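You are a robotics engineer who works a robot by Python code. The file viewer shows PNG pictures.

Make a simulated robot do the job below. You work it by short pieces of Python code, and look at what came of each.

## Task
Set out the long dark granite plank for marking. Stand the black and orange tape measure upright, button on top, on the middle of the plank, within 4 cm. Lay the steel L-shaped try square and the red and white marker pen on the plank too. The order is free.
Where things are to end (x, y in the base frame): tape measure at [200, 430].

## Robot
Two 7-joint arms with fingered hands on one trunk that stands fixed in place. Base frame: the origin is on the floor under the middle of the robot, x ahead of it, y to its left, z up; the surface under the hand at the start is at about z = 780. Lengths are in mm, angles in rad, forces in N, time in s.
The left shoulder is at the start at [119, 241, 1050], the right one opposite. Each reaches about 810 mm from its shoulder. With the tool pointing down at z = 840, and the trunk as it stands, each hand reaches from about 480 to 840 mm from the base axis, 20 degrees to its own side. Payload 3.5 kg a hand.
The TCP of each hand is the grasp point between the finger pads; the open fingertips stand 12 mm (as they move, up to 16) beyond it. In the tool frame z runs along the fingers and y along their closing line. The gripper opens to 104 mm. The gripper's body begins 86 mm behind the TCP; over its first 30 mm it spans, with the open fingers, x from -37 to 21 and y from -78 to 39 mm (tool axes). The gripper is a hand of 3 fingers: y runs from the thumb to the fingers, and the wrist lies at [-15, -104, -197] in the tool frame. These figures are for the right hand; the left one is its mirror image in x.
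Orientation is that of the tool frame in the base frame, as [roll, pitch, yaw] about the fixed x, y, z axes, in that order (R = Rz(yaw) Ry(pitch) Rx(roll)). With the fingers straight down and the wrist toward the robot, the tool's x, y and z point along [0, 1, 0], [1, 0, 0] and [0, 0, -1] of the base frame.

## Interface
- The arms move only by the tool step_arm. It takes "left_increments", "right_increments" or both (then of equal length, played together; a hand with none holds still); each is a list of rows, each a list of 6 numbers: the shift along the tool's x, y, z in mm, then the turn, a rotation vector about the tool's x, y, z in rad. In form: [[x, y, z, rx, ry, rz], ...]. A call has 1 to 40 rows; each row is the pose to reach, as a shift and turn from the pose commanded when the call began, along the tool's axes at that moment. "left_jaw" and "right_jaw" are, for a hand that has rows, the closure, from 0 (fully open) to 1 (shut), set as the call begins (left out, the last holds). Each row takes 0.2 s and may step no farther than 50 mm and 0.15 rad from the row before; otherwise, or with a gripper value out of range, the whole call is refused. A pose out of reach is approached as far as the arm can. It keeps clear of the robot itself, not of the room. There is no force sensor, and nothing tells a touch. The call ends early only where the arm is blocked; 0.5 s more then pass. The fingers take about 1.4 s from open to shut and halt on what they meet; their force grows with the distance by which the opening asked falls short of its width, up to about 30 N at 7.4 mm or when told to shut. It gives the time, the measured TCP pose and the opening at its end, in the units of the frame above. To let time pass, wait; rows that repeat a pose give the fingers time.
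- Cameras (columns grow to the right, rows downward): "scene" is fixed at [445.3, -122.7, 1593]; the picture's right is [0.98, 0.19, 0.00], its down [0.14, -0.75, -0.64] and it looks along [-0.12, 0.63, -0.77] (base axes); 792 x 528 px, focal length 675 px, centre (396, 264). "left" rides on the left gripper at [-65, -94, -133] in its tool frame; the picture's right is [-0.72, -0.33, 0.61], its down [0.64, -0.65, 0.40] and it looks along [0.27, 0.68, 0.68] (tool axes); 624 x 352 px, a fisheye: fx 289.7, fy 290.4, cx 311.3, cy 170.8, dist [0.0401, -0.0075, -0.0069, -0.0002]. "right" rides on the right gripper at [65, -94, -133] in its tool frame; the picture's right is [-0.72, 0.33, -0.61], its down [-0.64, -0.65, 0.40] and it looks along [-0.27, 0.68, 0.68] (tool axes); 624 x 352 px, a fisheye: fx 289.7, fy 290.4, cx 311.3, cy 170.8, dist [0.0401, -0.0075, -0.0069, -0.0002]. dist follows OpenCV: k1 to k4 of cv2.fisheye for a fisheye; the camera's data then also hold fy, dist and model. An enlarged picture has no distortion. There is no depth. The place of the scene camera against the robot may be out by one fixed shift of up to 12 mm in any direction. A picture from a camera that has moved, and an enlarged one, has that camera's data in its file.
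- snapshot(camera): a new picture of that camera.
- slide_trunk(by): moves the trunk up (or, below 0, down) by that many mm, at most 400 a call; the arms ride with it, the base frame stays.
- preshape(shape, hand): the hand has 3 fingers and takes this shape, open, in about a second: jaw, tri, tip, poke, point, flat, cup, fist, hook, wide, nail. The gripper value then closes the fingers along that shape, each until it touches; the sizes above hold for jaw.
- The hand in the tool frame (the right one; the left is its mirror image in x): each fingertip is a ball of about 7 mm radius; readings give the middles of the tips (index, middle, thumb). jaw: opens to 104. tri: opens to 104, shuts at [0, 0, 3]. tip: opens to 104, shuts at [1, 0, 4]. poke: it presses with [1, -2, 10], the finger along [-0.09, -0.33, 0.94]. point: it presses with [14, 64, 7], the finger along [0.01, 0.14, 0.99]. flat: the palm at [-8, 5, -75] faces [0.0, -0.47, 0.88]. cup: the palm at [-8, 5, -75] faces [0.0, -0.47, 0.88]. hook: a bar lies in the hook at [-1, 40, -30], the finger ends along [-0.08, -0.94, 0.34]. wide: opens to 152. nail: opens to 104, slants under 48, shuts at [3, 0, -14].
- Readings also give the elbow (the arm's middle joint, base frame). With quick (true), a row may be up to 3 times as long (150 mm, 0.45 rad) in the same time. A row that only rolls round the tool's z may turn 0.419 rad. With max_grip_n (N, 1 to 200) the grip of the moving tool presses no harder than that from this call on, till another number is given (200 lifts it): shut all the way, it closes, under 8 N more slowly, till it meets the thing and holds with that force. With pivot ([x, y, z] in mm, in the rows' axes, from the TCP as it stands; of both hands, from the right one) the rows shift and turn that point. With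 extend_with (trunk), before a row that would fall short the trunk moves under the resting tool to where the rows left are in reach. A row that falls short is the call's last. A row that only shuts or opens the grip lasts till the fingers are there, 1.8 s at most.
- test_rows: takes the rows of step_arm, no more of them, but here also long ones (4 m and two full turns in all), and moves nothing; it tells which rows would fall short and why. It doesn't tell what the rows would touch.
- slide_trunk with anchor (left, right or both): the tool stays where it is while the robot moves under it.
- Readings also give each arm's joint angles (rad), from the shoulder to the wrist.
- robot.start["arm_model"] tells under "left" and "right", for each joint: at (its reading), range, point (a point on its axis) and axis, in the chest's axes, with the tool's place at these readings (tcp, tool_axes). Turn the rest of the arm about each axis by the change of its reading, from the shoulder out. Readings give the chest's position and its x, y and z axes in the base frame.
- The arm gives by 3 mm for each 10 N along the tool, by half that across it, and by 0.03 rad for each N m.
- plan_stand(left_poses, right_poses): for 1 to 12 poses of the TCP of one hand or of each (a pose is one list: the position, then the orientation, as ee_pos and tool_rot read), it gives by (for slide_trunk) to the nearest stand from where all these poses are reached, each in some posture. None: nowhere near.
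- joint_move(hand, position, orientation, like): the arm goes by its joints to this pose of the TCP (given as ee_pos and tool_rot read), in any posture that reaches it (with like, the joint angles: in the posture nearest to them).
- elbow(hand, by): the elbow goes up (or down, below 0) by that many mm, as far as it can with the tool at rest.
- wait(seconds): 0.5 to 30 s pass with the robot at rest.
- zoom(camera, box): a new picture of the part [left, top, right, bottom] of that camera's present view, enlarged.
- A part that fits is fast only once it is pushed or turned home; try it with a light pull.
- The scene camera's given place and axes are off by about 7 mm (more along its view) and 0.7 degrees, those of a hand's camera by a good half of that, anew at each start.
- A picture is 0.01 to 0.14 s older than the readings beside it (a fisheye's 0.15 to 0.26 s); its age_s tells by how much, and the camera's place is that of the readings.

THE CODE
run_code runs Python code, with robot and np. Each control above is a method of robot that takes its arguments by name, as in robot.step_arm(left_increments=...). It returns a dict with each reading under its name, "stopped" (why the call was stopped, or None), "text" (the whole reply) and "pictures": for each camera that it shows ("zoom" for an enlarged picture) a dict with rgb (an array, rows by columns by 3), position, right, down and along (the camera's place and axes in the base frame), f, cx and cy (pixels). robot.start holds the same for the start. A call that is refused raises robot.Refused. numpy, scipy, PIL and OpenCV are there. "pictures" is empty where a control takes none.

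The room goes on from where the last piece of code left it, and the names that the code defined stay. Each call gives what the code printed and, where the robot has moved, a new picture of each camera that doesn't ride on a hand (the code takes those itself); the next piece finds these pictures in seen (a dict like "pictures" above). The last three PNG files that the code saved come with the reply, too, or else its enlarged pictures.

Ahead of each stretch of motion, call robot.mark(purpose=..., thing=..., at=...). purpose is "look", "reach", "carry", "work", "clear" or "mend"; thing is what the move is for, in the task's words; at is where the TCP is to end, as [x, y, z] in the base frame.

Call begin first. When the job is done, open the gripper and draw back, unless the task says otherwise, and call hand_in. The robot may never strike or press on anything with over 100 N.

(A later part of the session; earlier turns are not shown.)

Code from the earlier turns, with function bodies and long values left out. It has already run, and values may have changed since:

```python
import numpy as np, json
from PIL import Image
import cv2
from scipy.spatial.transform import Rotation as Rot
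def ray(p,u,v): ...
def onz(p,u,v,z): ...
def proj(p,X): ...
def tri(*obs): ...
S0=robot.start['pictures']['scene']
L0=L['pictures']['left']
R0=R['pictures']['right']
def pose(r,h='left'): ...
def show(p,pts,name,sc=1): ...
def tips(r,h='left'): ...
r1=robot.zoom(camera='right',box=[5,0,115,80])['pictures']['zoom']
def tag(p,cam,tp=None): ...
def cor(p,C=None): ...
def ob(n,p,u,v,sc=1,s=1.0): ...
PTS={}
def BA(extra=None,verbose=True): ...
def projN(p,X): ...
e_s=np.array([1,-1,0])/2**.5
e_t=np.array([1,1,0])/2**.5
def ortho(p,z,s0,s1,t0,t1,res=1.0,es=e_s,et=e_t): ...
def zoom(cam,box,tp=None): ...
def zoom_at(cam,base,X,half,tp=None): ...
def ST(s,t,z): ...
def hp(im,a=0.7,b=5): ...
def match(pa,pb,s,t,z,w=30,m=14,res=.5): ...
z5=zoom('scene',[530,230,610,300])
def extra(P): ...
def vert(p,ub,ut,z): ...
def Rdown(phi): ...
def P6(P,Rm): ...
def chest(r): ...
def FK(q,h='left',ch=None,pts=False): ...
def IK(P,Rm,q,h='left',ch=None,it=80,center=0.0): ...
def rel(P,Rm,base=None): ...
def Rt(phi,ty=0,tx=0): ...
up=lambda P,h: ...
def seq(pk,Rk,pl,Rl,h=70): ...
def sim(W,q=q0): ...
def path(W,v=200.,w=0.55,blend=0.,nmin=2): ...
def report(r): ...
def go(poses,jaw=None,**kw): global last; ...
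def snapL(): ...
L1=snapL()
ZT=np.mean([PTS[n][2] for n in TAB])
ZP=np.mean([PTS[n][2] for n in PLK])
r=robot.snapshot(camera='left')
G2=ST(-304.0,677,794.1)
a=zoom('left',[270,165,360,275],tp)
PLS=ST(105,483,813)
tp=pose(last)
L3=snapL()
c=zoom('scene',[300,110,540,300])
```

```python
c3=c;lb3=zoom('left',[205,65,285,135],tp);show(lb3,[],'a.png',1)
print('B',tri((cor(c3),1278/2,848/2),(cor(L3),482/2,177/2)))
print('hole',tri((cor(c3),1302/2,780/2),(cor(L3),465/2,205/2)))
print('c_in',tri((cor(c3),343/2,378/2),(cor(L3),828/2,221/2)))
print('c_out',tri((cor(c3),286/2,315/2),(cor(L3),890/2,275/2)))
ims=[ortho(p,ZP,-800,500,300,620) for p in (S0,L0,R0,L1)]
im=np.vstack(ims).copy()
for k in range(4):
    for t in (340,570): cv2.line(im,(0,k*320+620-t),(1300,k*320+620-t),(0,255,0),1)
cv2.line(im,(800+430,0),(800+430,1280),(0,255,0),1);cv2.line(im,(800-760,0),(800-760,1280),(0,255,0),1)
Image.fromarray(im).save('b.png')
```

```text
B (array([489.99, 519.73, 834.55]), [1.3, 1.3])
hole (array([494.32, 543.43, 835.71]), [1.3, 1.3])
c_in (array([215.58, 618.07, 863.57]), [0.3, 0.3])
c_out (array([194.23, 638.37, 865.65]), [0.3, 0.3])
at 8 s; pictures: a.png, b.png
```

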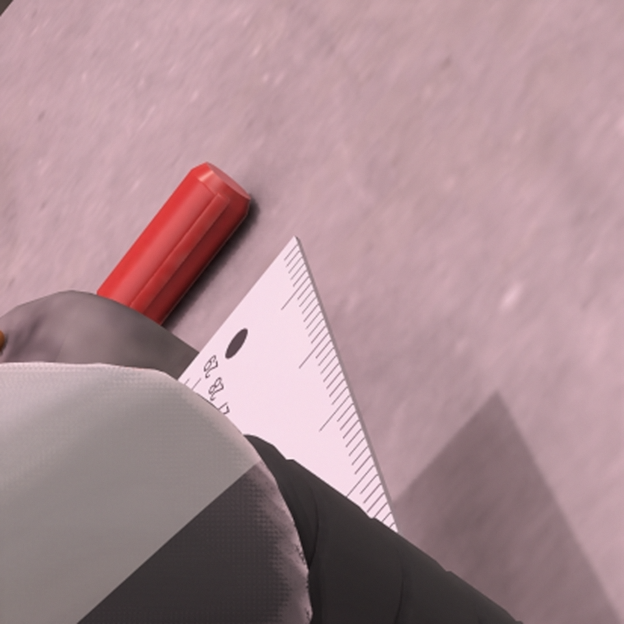

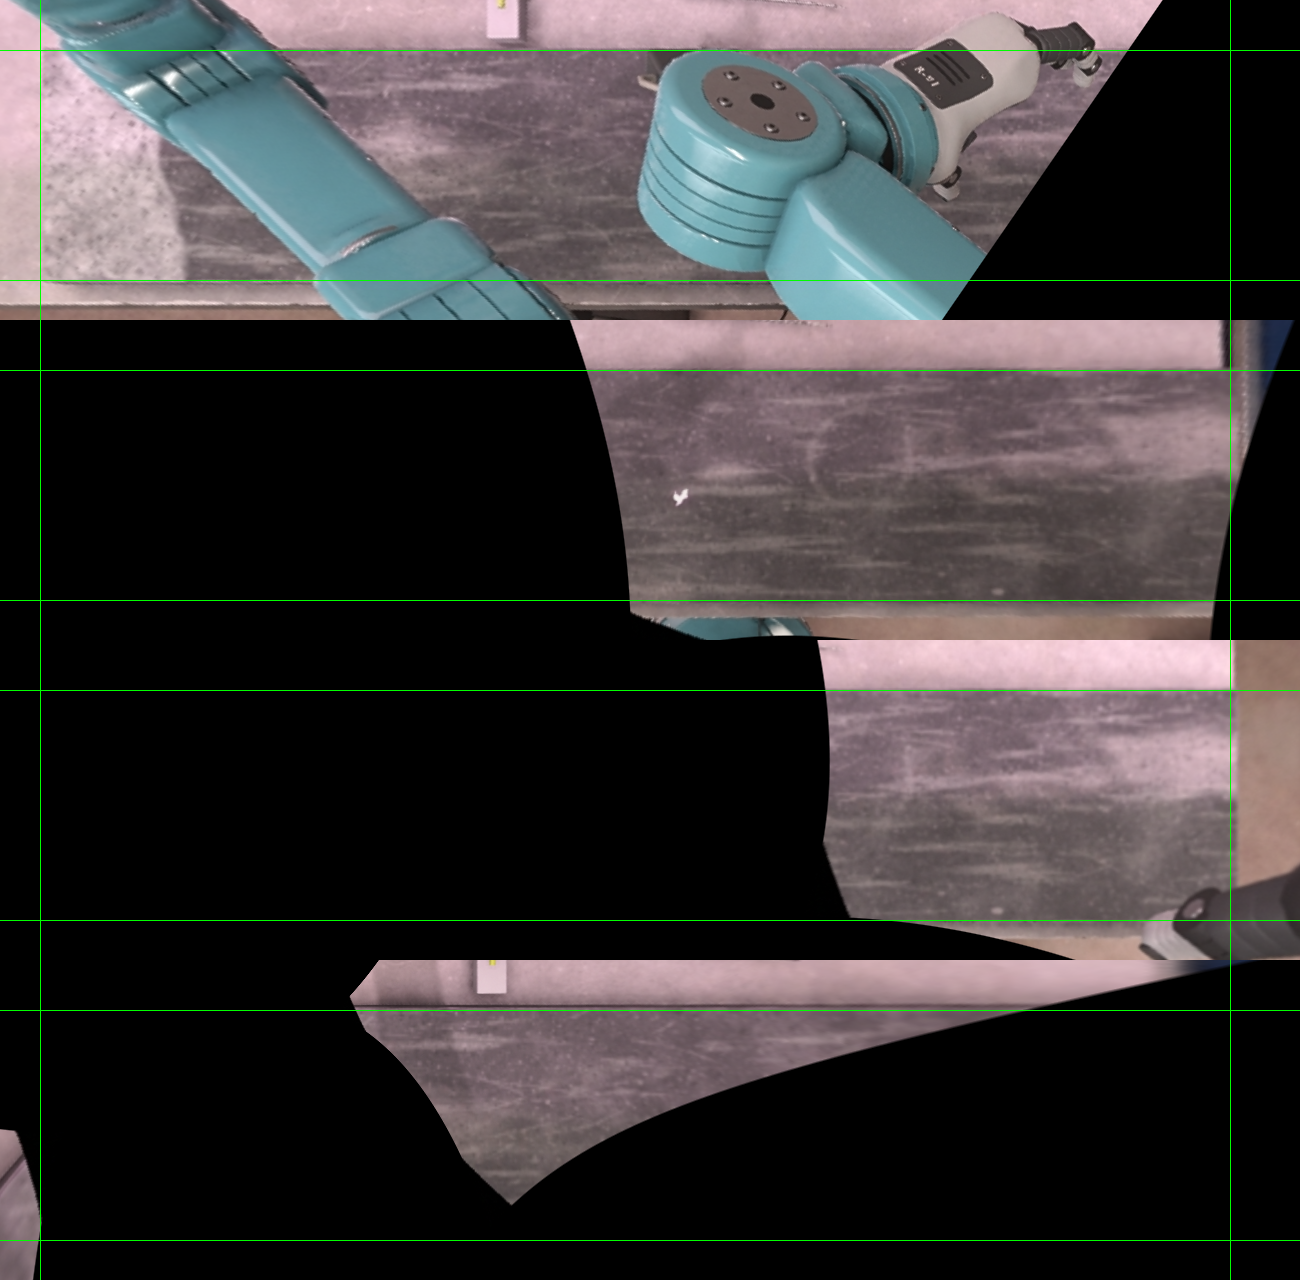

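```python
now={'B':tri((cor(c3),1278/2,848/2),(cor(lb3),296,237))[0],'hole':tri((cor(c3),1302/2,780/2),(cor(lb3),237,343))[0],
'c_in':tri((cor(c3),343/2,378/2),(cor(L3),828/2,221/2))[0],'c_out':tri((cor(c3),286/2,315/2),(cor(L3),890/2,275/2))[0],
'v1':tri((cor(c3),404/2,308/2),(cor(L3),777/2,311/2))[0],'v3':tri((cor(c3),477/2,275/2),(cor(L3),713/2,372/2))[0]}
def fit(now):
    A=np.array([PTS[n] for n in now]);B=np.array(list(now.values()))
    Rr=Rot.align_vectors(B-B.mean(0),A-A.mean(0))[0];t=B.mean(0)-Rr.apply(A.mean(0));print('res',np.linalg.norm(Rr.apply(A)+t-B,axis=1));return Rr,t
Rr,tt=fit(now);rv=np.degrees(Rr.as_rotvec());print('rot s,t,z',rv@e_s,rv@e_t,rv[2])
P,Rm=pose(last);Prest=Rr.inv().apply(P-tt);print('TCP in rest frame',Prest@e_s,Prest@e_t,Prest[2])
RS=Rot.from_rotvec(-np.radians(rv@e_t*e_t+np.array([0,0,rv[2]])+0.5*(rv@e_s)*e_s)).as_matrix()@Rt(-45)
H=ST(105,483,838)
pp=path([(ST(-250,585,872),Rt(-46,0,-1)),(ST(70,490,868),RS),(H,RS)],v=170,blend=70)
print(len(pp),robot.test_rows(left_increments=[rel(*p) for p in pp]+[rel(ST(105,483,812),RS)])['text'])
print(np.array([[p@e_s,p@e_t,p[2]] for p,_ in pp]).round())
```

```text
res [0.18 0.2  0.59 0.31 0.45 0.49]
rot s,t,z -1.9271727400729857 2.885272488048742 2.3044235887566415
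TCP in rest frame -306.73589929010825 676.064316435526 791.4701285089941
17 every row is in reach
left fingertips at the last pose, as now bent (base frame): [[426.0, 249.0, 808.0], [437.0, 260.0, 809.0], [401.0, 282.0, 807.0]]
[[-299.  669.  863.]
 [-288.  650.  865.]
 [-271.  621.  868.]
 [-251.  595.  871.]
 [-223.  578.  871.]
 [-191.  568.  871.]
 [-159.  558.  871.]
 [-127.  549.  870.]
 [ -96.  539.  870.]
 [ -64.  530.  870.]
 [ -32.  520.  869.]
 [  -0.  511.  869.]
 [  32.  501.  868.]
 [  63.  493.  863.]
 [  88.  487.  851.]
 [ 101.  484.  841.]
 [ 105.  483.  838.]]
at 8 s; pictures: scene
```

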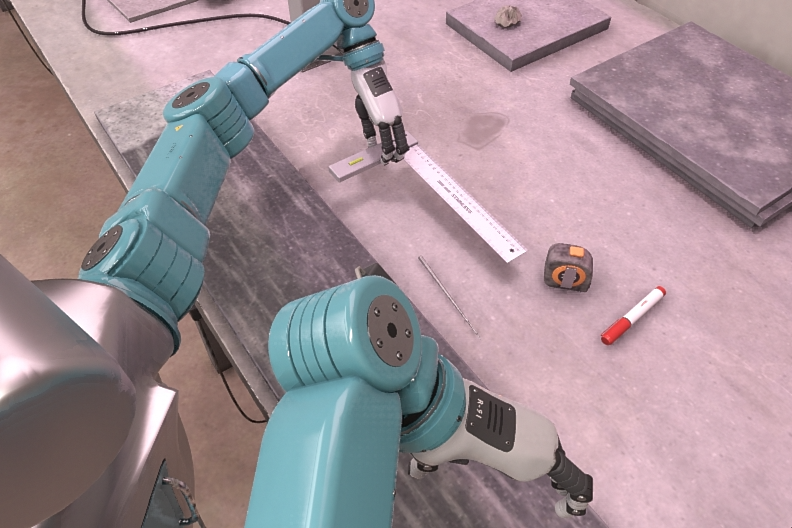

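```python
go(pp)
tp=pose(last);L4=snapL();R4=tag(robot.snapshot(camera='right')['pictures']['right'],'right',pose(last,'right'))
show(L4,[],'a.png',2);show(R4,[],'b.png',2)
```

```text
t 12.0 stopped None pos [414.4, 265.5, 836.6] rot [3.095, -0.015, 0.747] w 22.0 tips [[-3.4, 19.3, 3.7], [12.0, 20.3, 4.3], [1.8, -20.6, 2.3]]
q [-0.684, 1.539, 0.857, 2.424, 1.459, -0.826, 0.01] elbow [138.0, 542.2, 1047.9] chest [98.4, -0.6, 1060.8] right [481.4, 93.7, 1062.5]
err [-1.38 -1.79 -1.4 ] [0.6  4.39 1.44] s,t 105.28819971867688 480.7619005287336 tip z [np.float64(833.8), np.float64(833.4), np.float64(833.4)]
at 12 s; pictures: scene, a.png, b.png
```

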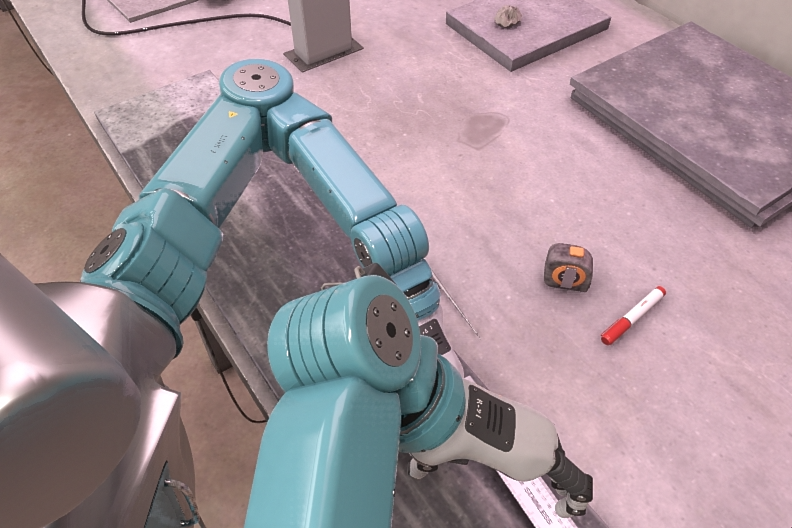

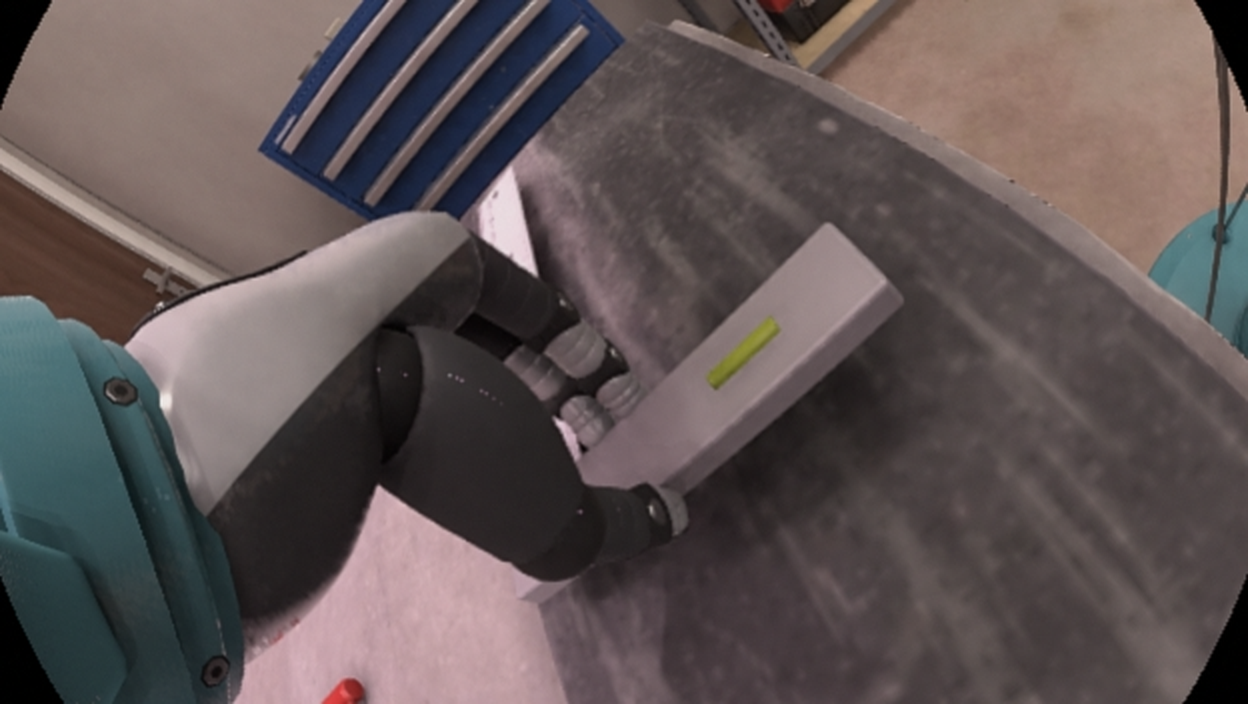

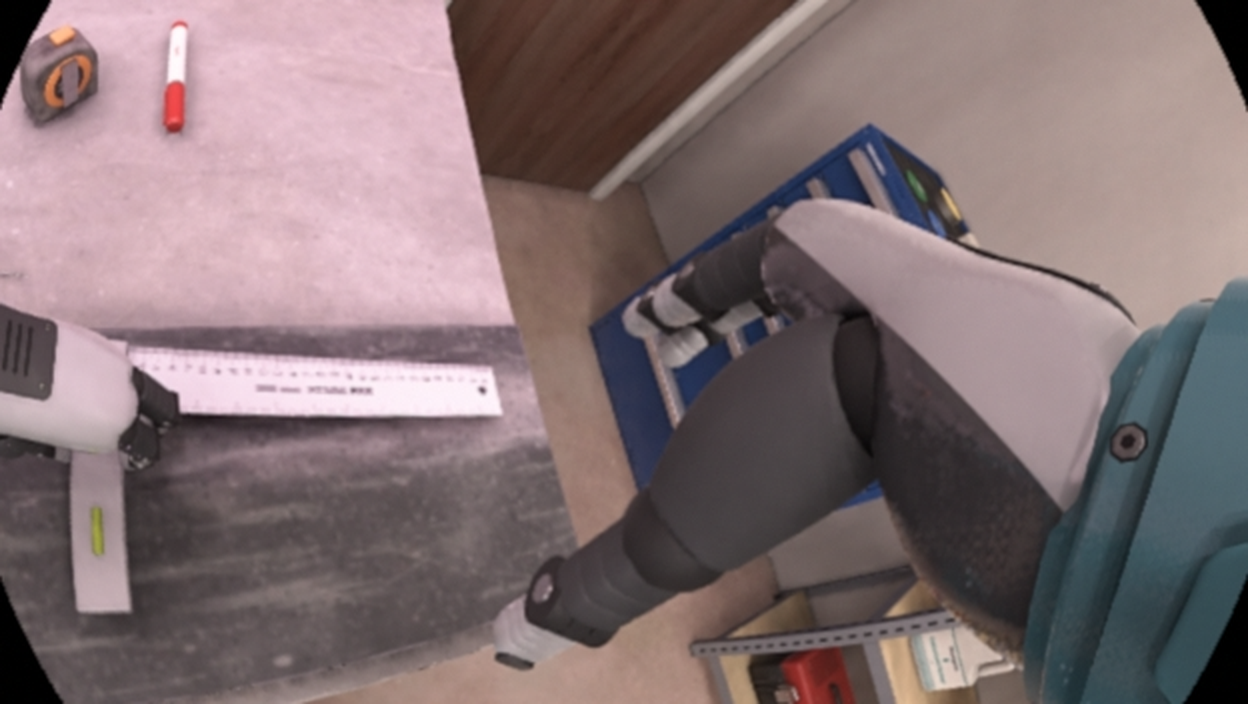

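```python
now={'B':tri((cor(R4),502/2,414/2),(cor(L4),511/2,166/2)),'hole':tri((cor(R4),482/2,390/2),(cor(L4),495/2,195/2)),
'c_in':tri((cor(R4),131/2,610/2),(cor(L4),829/2,223/2)),'c_out':tri((cor(R4),77/2,611/2),(cor(L4),888/2,283/2))}
for n,(X,e) in now.items(): print(n,round(X@e_s,1),round(X@e_t,1),round(X[2],1),e,'above rest',round(X[2]-PTS[n][2]-(ZP-ZT),1))
```

```text
B 390.3 488.7 815.4 [0.1, 0.1] above rest 13.8
hole 378.3 509.8 814.6 [0.2, 0.2] above rest 12.3
c_in 114.8 393.1 844.1 [0.3, 0.3] above rest 31.1
c_out 84.0 395.4 847.3 [0.6, 0.6] above rest 34.0
at 12 s; pictures: none, as the robot has not moved
```

```python
RS2=Rot.from_rotvec([0,0,np.radians(2.5)]).as_matrix()@RS
D=ST(105,483,814.5)
go(path([(D,RS2)],v=45))
tp=pose(last);L5=snapL();R5=tag(robot.snapshot(camera='right')['pictures']['right'],'right',pose(last,'right'))
show(L5,[],'a.png',2);show(R5,[],'b.png',2)
```

```text
t 13.4 stopped None pos [415.2, 265.5, 813.7] rot [3.091, -0.018, 0.785] w 22.1 tips [[-3.4, 19.3, 3.7], [12.0, 20.3, 4.3], [2.4, -20.8, 3.4]]
q [-0.728, 1.541, 0.792, 2.428, 1.326, -0.75, 0.087] elbow [140.5, 542.6, 1043.8] chest [98.3, -0.7, 1060.8] right [481.3, 93.6, 1062.6]
err [-0.58 -1.79 -0.8 ] [-0.28 -0.54 -4.26] s,t 105.85388514362614 481.32758595368284 tip z [np.float64(810.9), np.float64(810.6), np.float64(809.3)]
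at 13 s; pictures: scene, a.png, b.png
```

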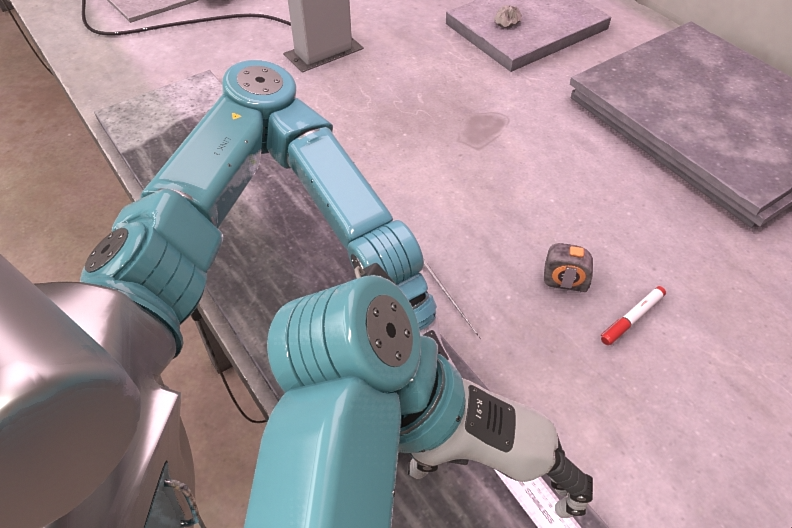

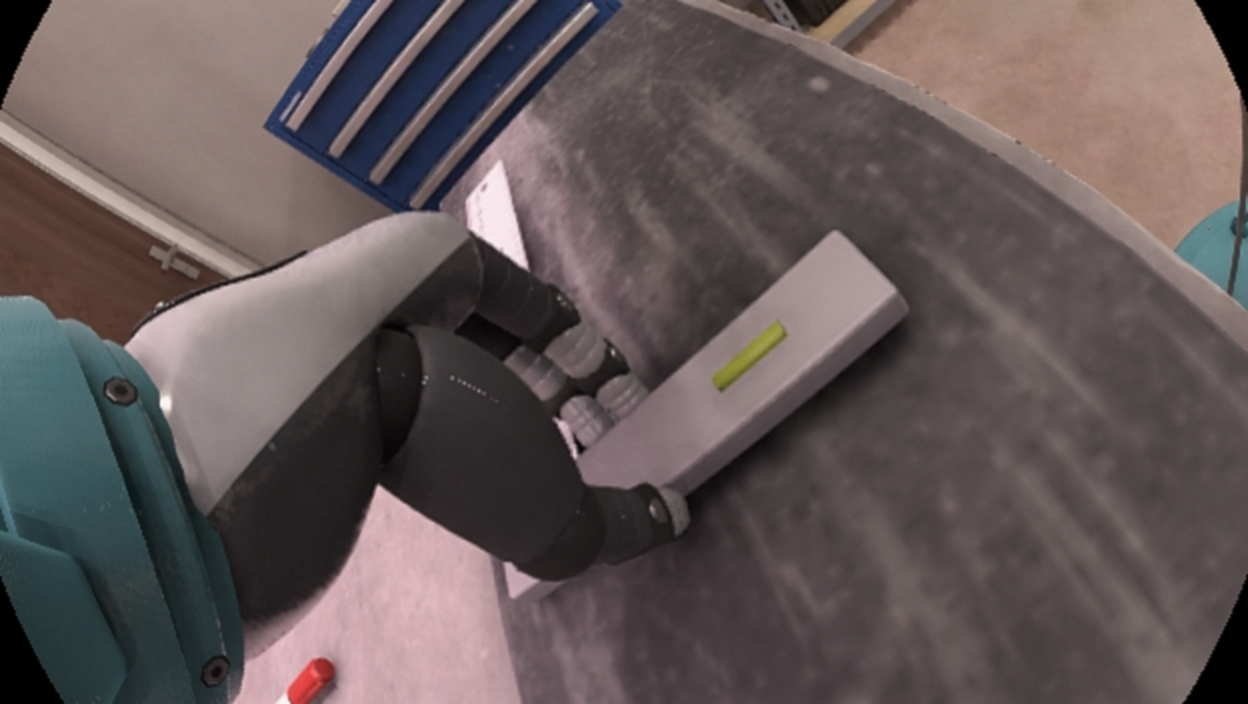

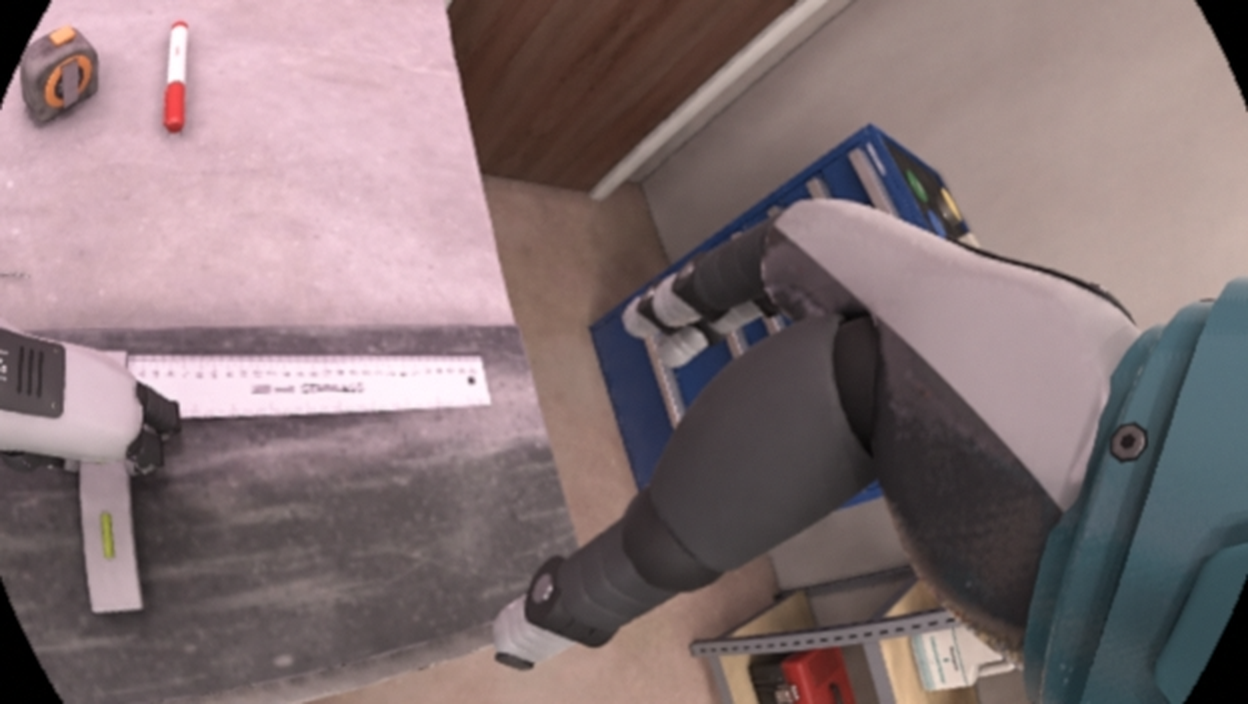

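```python
now={'B':tri((cor(R5),491/2,404/2),(cor(L5),500/2,160/2)),'hole':tri((cor(R5),471/2,381/2),(cor(L5),484/2,187/2)),
'c_in':tri((cor(R5),142/2,609/2),(cor(L5),836/2,230/2)),'c_out':tri((cor(R5),91/2,611/2),(cor(L5),898/2,292/2))}
for n,(X,e) in now.items(): print(n,round(X@e_s,1),round(X@e_t,1),round(X[2],1),e,'above rest',round(X[2]-PTS[n][2]-(ZP-ZT),1))
c5=cor(z5)
print('tape base',onz(c5,490/2,853/2,ZT+1),onz(c5,1035/2,936/2,ZT+1),PTS['button'],PTS['clipTL'])
xs,zs=np.meshgrid(np.arange(530,630,.125),np.arange(870,770,-.125))
outs=[]
for p,y in ((z5,526),(r1,526)):
    X=np.stack([xs,0*xs+y,zs],-1);u,v=projN(cor(p),X);im=cv2.remap(p['rgb'],(u-.5).astype('f4'),(v-.5).astype('f4'),cv2.INTER_LINEAR).copy()
    for x in range(530,630,10): cv2.putText(im,str(x),((x-530)*8,12),0,.4,(0,0,0));cv2.line(im,((x-530)*8,0),((x-530)*8,800),(0,255,0),1)
    for z in range(780,870,10): cv2.putText(im,str(z),(0,(870-z)*8),0,.4,(0,0,0));cv2.line(im,(0,(870-z)*8),(800,(870-z)*8),(0,255,0),1)
    outs.append(im)
Image.fromarray(np.hstack(outs)).save('a.png')
```

```text
B 390.2 500.9 802.7 [0.3, 0.3] above rest 1.1
hole 376.9 520.6 803.2 [0.9, 0.9] above rest 0.8
c_in 117.8 393.1 816.8 [0.2, 0.2] above rest 3.7
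c_out 86.2 394.4 819.3 [0.5, 0.5] above rest 6.0
tape base [559.21 527.85 781.68] [612.94 527.08 781.68] [584.86 543.42 851.12] [573.28 522.04 835.87]
at 13 s; pictures: a.png
```

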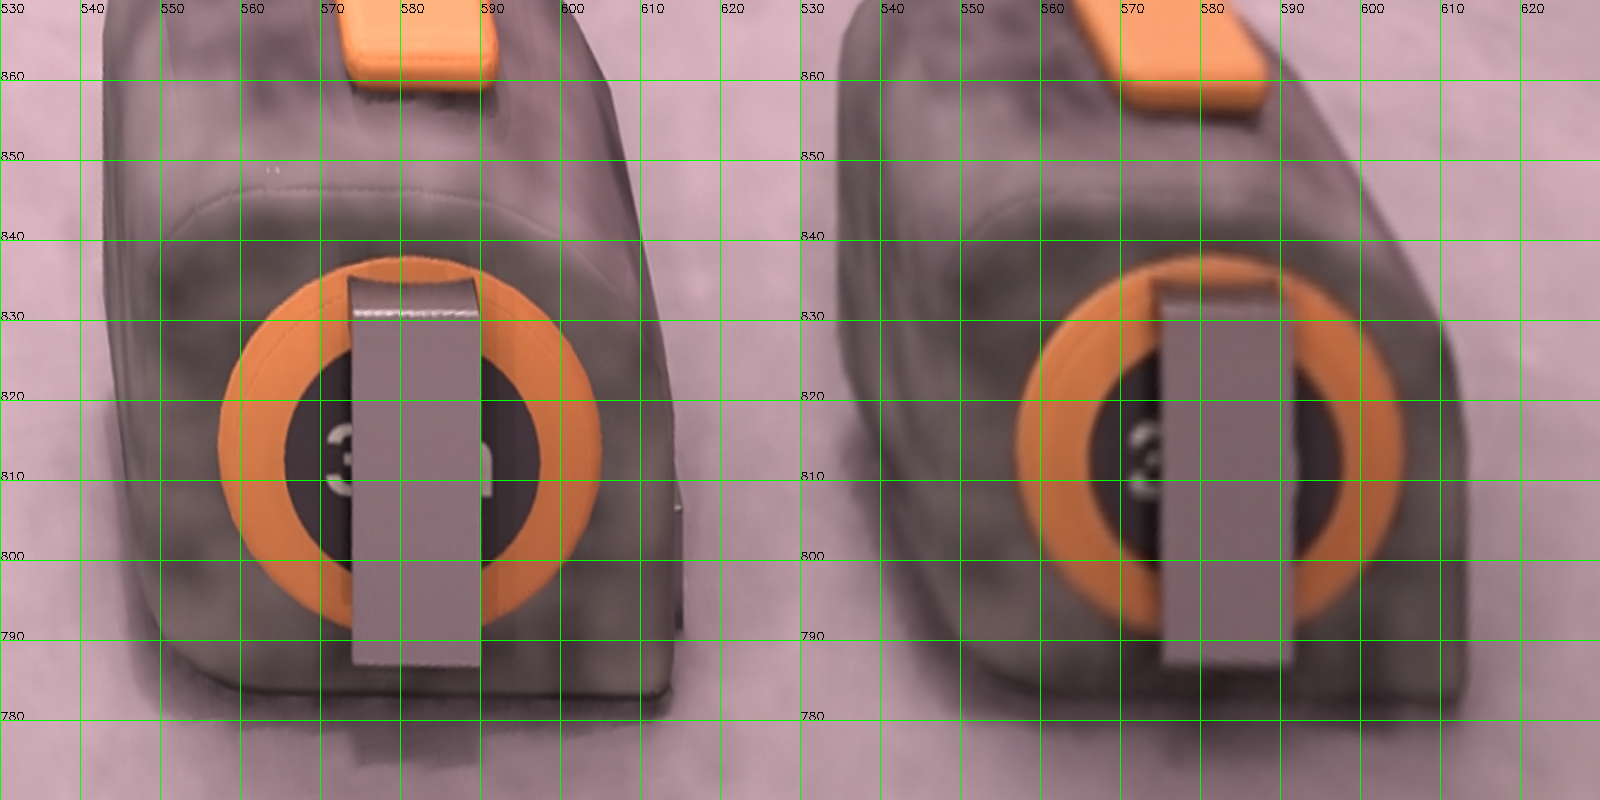

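```python
robot.mark(purpose='clear',thing='steel L-shaped try square',at=[float(x) for x in ST(105,483,850)])
go([(D,RS2)],jaw=0.5)
if last['left_grip_width']>40:
    GT=np.array([581.5,543.3,814.]);RT=Rt(-0.8)
    robot.mark(purpose='reach',thing='black and orange tape measure',at=[float(x) for x in GT])
    pp=path([(up(D,62),RS2),(ST(70,650,915),Rt(-20)),(up(GT,95),RT),(up(GT,72),RT)],v=190,blend=40)
    print(np.array([[p@e_s,p@e_t,p[2]] for p,_ in pp]).round())
    go(pp,jaw=0.05)
    tp=pose(last);L6=snapL();R6=tag(robot.snapshot(camera='right')['pictures']['right'],'right',pose(last,'right'))
    show(L6,[],'a.png',2);show(R6,[],'b.png',2)
```

```text
t 14.9 stopped None pos [415.2, 265.6, 813.6] rot [3.092, -0.017, 0.786] w 52.2 tips [[-5.5, 32.5, 4.5], [11.0, 32.4, 3.7], [-0.4, -34.4, 3.5]]
q [-0.728, 1.543, 0.792, 2.428, 1.325, -0.75, 0.089] elbow [140.5, 542.6, 1043.8] chest [98.3, -0.7, 1060.8] right [481.3, 93.6, 1062.6]
err [-0.58 -1.69 -0.9 ] [-0.29  0.87 -3.24] s,t 105.78317446550747 481.39829663180154 tip z [np.float64(810.6), np.float64(811.7), np.float64(808.4)]
[[105. 483. 826.]
 [105. 483. 852.]
 [102. 499. 880.]
 [ 96. 528. 887.]
 [ 90. 556. 893.]
 [ 84. 585. 900.]
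 [ 78. 613. 907.]
 [ 72. 642. 913.]
 [ 64. 671. 914.]
 [ 55. 701. 913.]
 [ 46. 731. 912.]
 [ 37. 761. 910.]
 [ 30. 786. 907.]
 [ 27. 795. 892.]
 [ 27. 795. 886.]]
t 18.4 stopped None pos [579.5, 542.5, 885.0] rot [-3.141, -0.004, 1.554] w 97.6 tips [[-5.7, 57.5, 2.9], [10.8, 56.1, 3.0], [0.0, -57.1, 1.3]]
q [-0.595, 1.789, 0.819, 1.408, 1.73, -0.881, -0.023] elbow [198.7, 532.2, 1092.0] chest [100.1, 0.4, 1056.4] right [481.4, 93.6, 1062.6]
err [-2.  -0.8 -1. ] [ 4.01  0.53 -2.83] s,t 26.16295090390225 793.3738084913062 tip z [np.float64(882.0), np.float64(882.0), np.float64(883.7)]
at 18 s; pictures: scene, a.png, b.png
```

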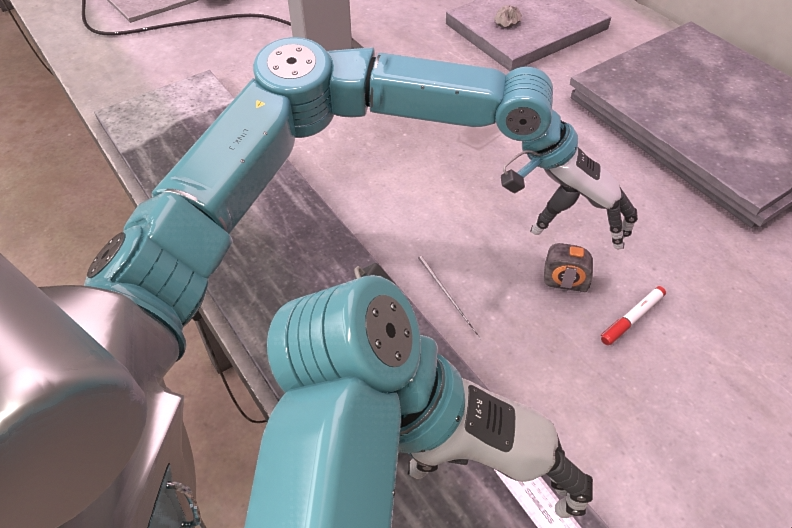

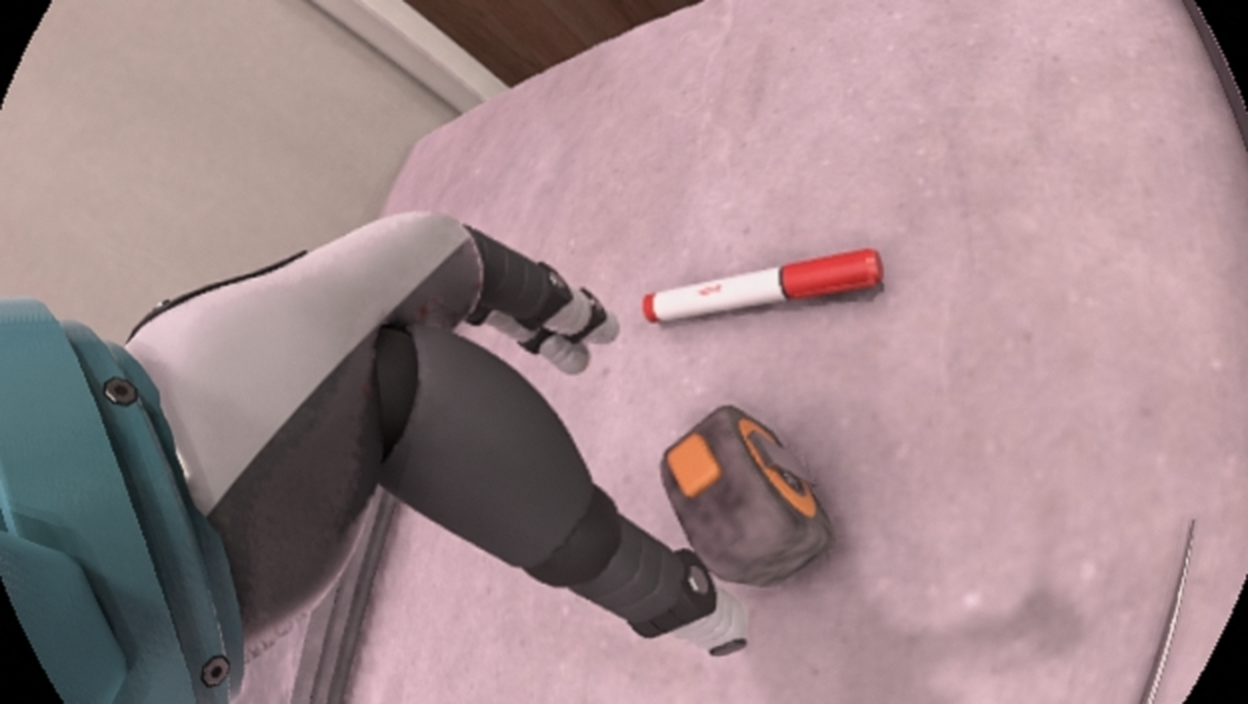

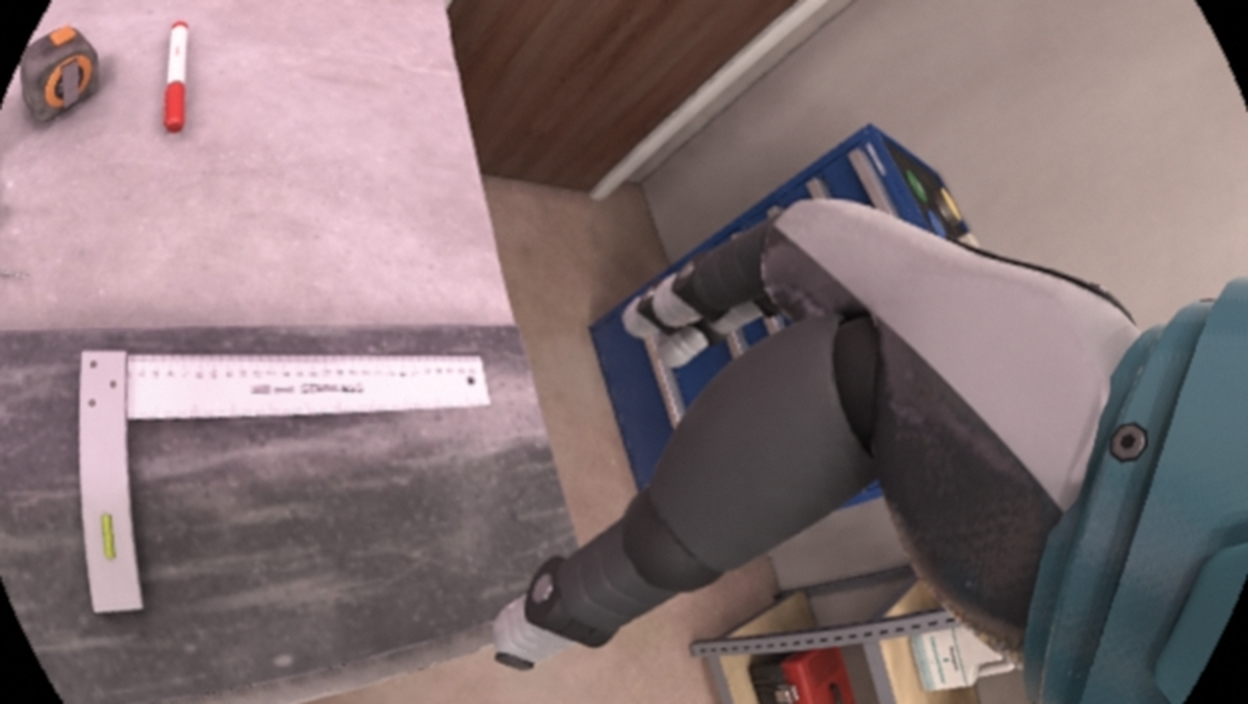

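```python
a6=zoom('left',[315,190,430,305],tp);b6=zoom('left',[312,100,452,190],tp)
box=[[x,y,z] for x in (548,614) for y in (526,560.5) for z in (ZT+15,ZT+40)]
show(cor(a6),box+[PTS['button'],PTS['clipTL']],'a.png',2);show(cor(b6),[PTS['label'],PTS['cap']],'b.png',2)
print(proj(cor(a6),PTS['button'])*2,proj(cor(b6),PTS['label'])*2,proj(cor(b6),PTS['cap'])*2)
```

```text
[298.33 424.32] [347.54 649.26] [1100.73  533.49]
at 18 s; pictures: a.png, b.png
```

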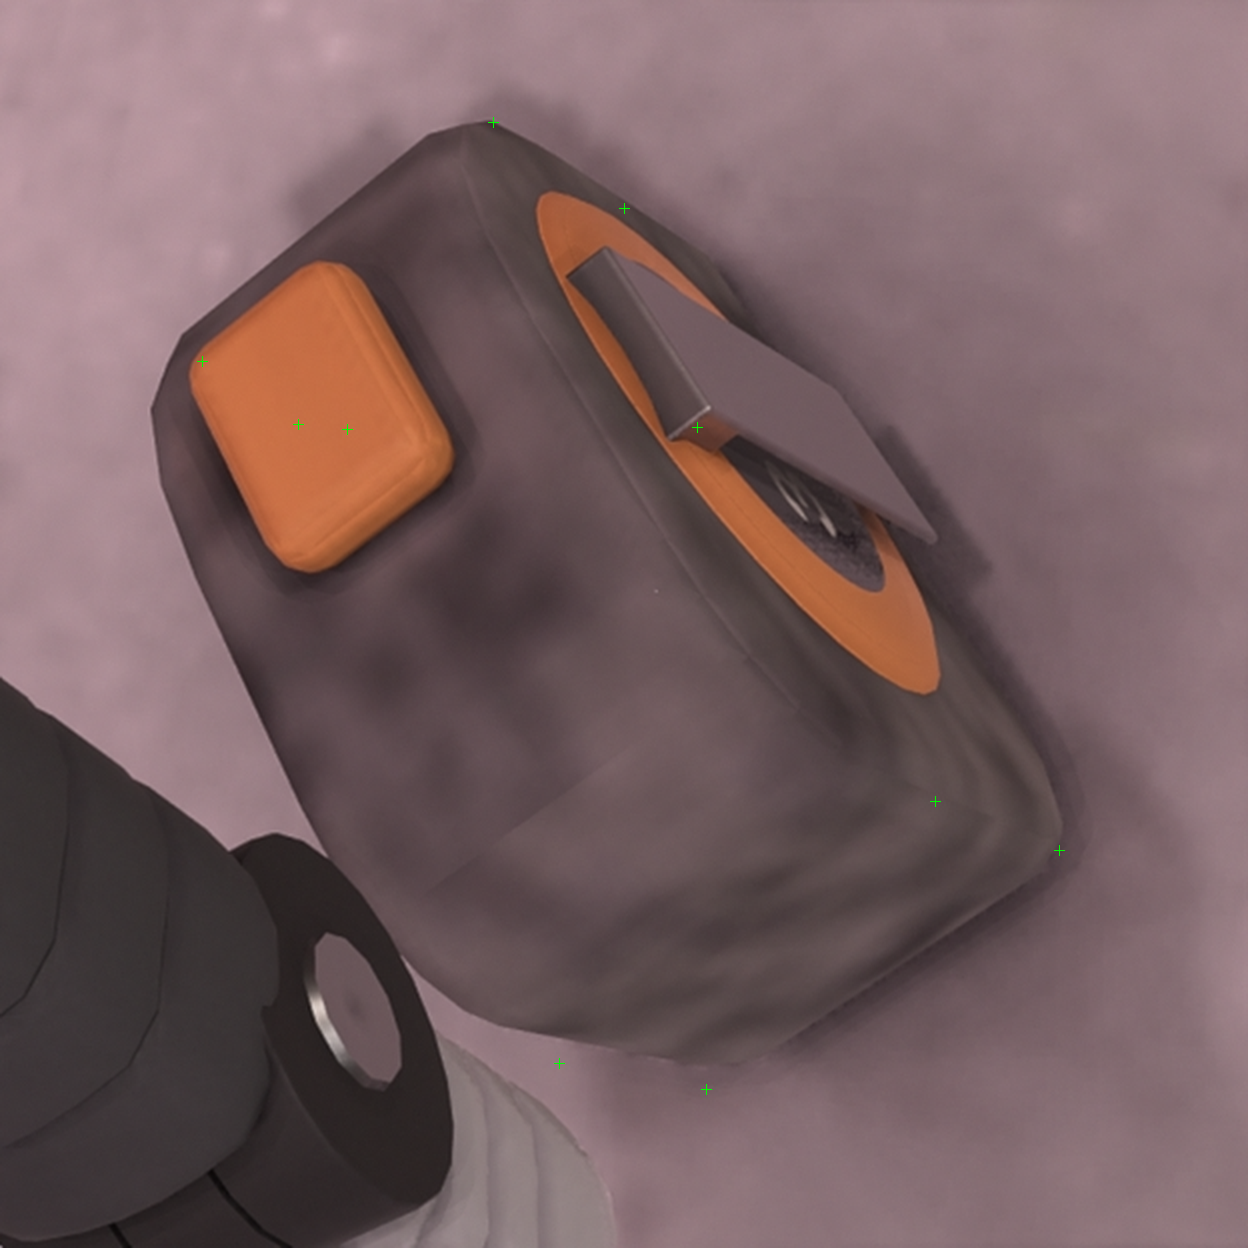

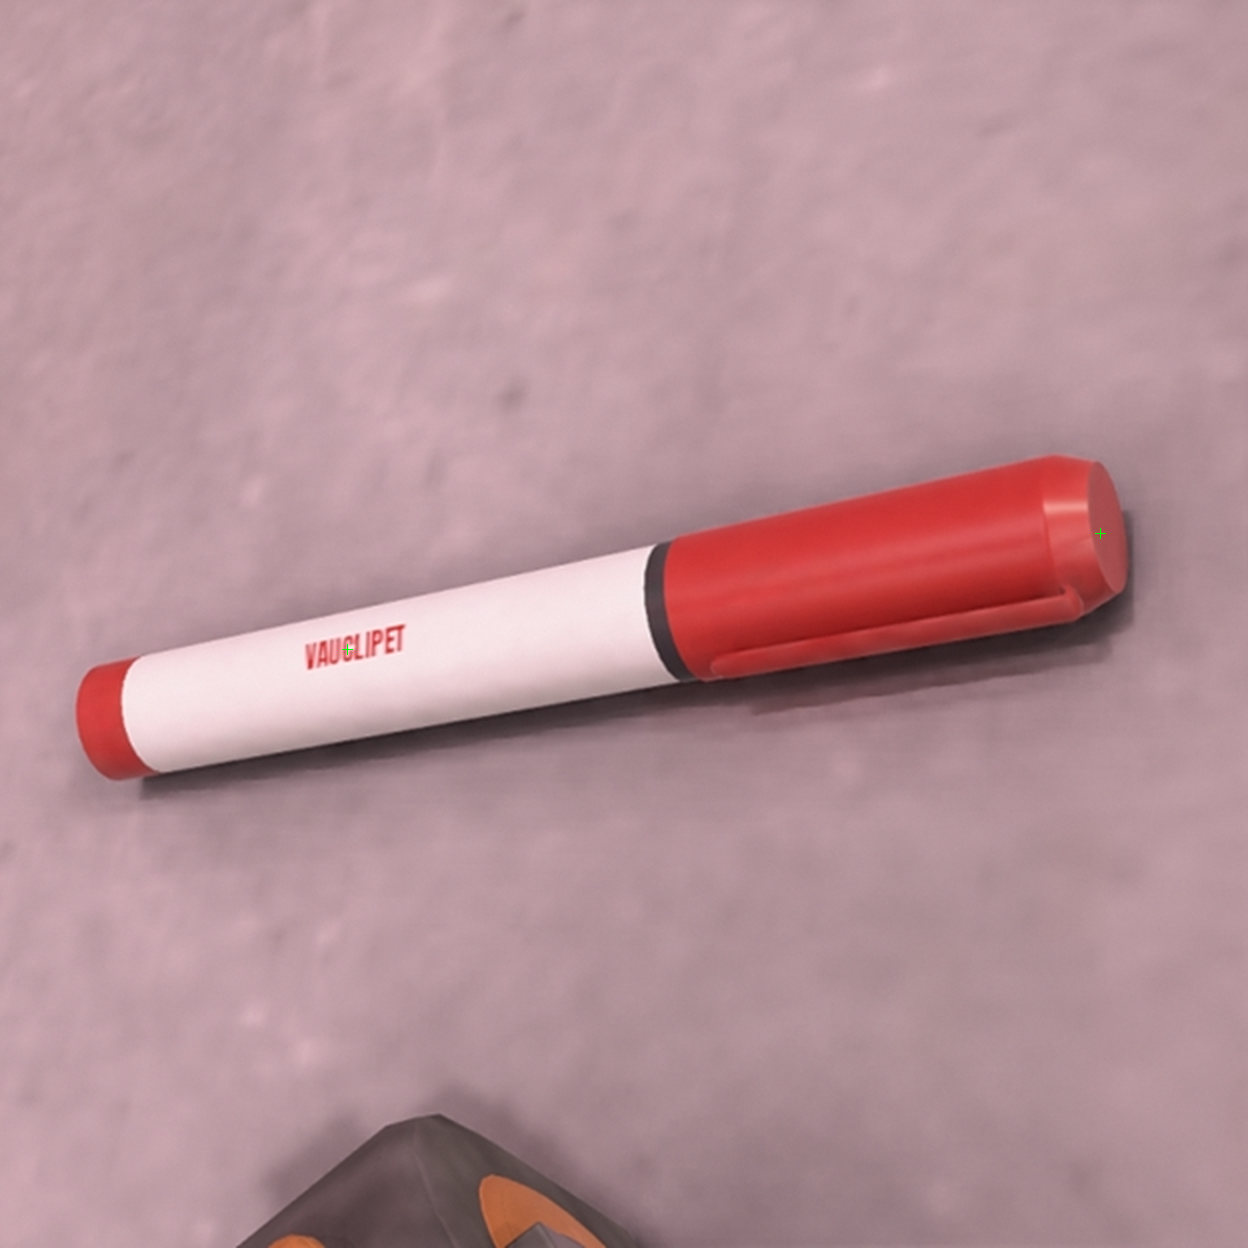

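```python
GT=np.array([583.3,541.8,814.])
go(path([(GT,RT)],v=120))
if not last['stopped']:
    go([(GT,RT)],jaw=1.0,max_grip_n=18)
tp=pose(last);L7=snapL();c=zoom('scene',[510,195,650,310])
show(L7,[],'a.png',2);show(c,[],'c.png',1)
```

```text
t 19.8 stopped None pos [580.8, 542.7, 813.2] rot [-3.141, -0.004, 1.554] w 97.6 tips [[-5.7, 57.5, 2.9], [10.8, 56.1, 3.0], [0.0, -57.1, 1.3]]
q [-0.745, 1.806, 0.744, 1.408, 1.756, -0.658, -0.026] elbow [207.2, 525.8, 1078.1] chest [100.0, 0.4, 1056.4] right [481.3, 93.5, 1062.6]
err [-2.5  0.9 -0.8] [ 4.01  0.53 -2.83] s,t 26.94076836320739 794.434468663086 tip z [np.float64(810.2), np.float64(810.2), np.float64(811.9)]
t 21.7 stopped None pos [580.3, 542.3, 812.7] rot [3.14, -0.004, 1.554] w 67.6 tips [[-6.1, 39.0, 3.7], [12.5, 40.4, 3.7], [0.4, -41.5, 3.2]]
q [-0.749, 1.81, 0.745, 1.403, 1.761, -0.656, -0.028] elbow [208.4, 527.8, 1077.6] chest [100.1, 0.4, 1056.4] right [481.4, 93.6, 1062.6]
err [-3.   0.5 -1.3] [ 3.98 -1.65 -2.84] s,t 26.8700576850888 793.7980725600181 tip z [np.float64(809.0), np.float64(809.1), np.float64(809.4)]
at 22 s; pictures: scene, a.png, c.png
```

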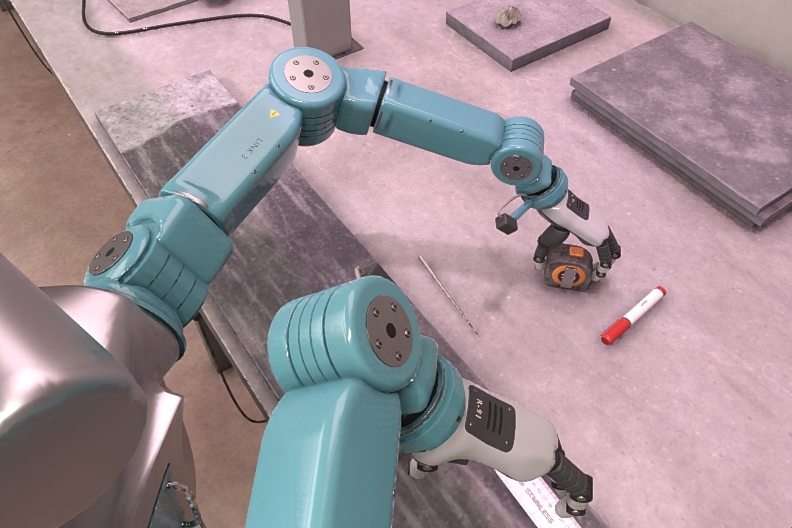

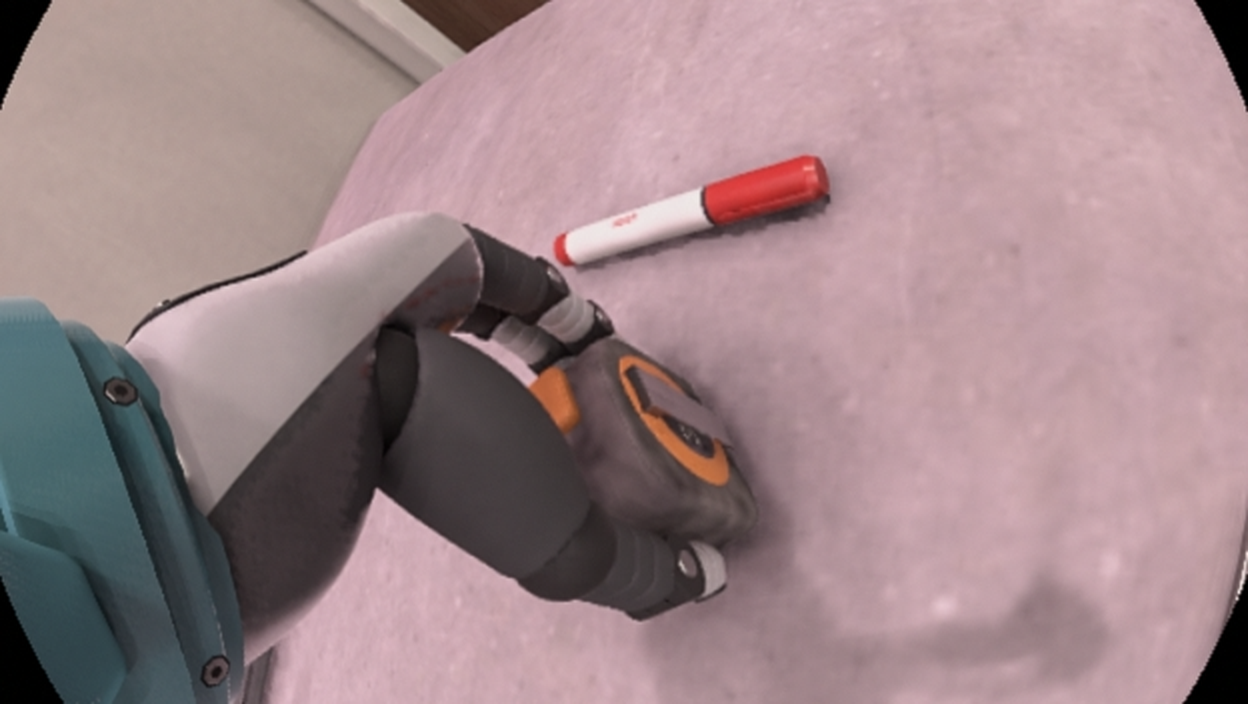

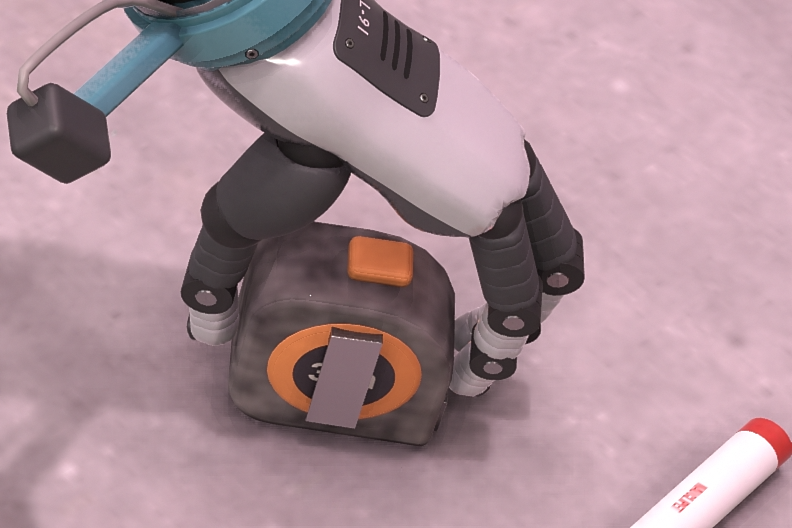

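```python
PT=np.array([202.,431.5,833.5]);RP=Rt(-45)
robot.mark(purpose='carry',thing='black and orange tape measure',at=[float(x) for x in PT])
pp=path([(up(GT,70),RT),(up(PT,58),RP),(up(PT,20),RP)],v=170,blend=55)
t=robot.test_rows(left_increments=[rel(*p) for p in pp]+[rel(PT,RP)])['text'];print(t)
print(np.array([p for p,_ in pp]).round())
if t.startswith('every row'):
    go(pp)
    tp=pose(last);L8=snapL();c8=zoom_at('scene',S0,up(PT,20),60)
    show(L8,[],'a.png',2);show(c8,[],'c.png',1)
```

```text
every row is in reach
left fingertips at the last pose, as now bent (base frame): [[224.0, 399.0, 829.0], [238.0, 412.0, 829.0], [171.0, 461.0, 830.0]]
[[583. 542. 823.]
 [583. 542. 846.]
 [576. 540. 877.]
 [550. 532. 885.]
 [523. 524. 885.]
 [495. 516. 886.]
 [468. 508. 886.]
 [441. 501. 887.]
 [413. 493. 887.]
 [386. 485. 888.]
 [359. 477. 888.]
 [331. 469. 889.]
 [304. 461. 889.]
 [277. 453. 890.]
 [250. 445. 891.]
 [222. 437. 890.]
 [205. 432. 875.]
 [202. 432. 859.]
 [202. 432. 854.]]
t 26.0 stopped None pos [201.1, 431.8, 853.5] rot [3.139, 0.005, 0.783] w 62.5 tips [[-5.3, 37.2, 5.0], [11.2, 39.6, 3.4], [-1.2, -39.3, 2.9]]
q [-0.744, 0.527, 1.511, 2.354, 1.944, -1.698, -0.902] elbow [-91.3, 419.1, 923.4] chest [98.0, -0.7, 1060.7] right [481.0, 93.7, 1062.8]
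err [-0.9  0.3  0. ] [-5.37  1.71 -2.39] s,t -163.12953441973653 447.52788181296586 tip z [np.float64(848.6), np.float64(850.1), np.float64(850.5)]
at 26 s; pictures: scene, a.png, c.png
```

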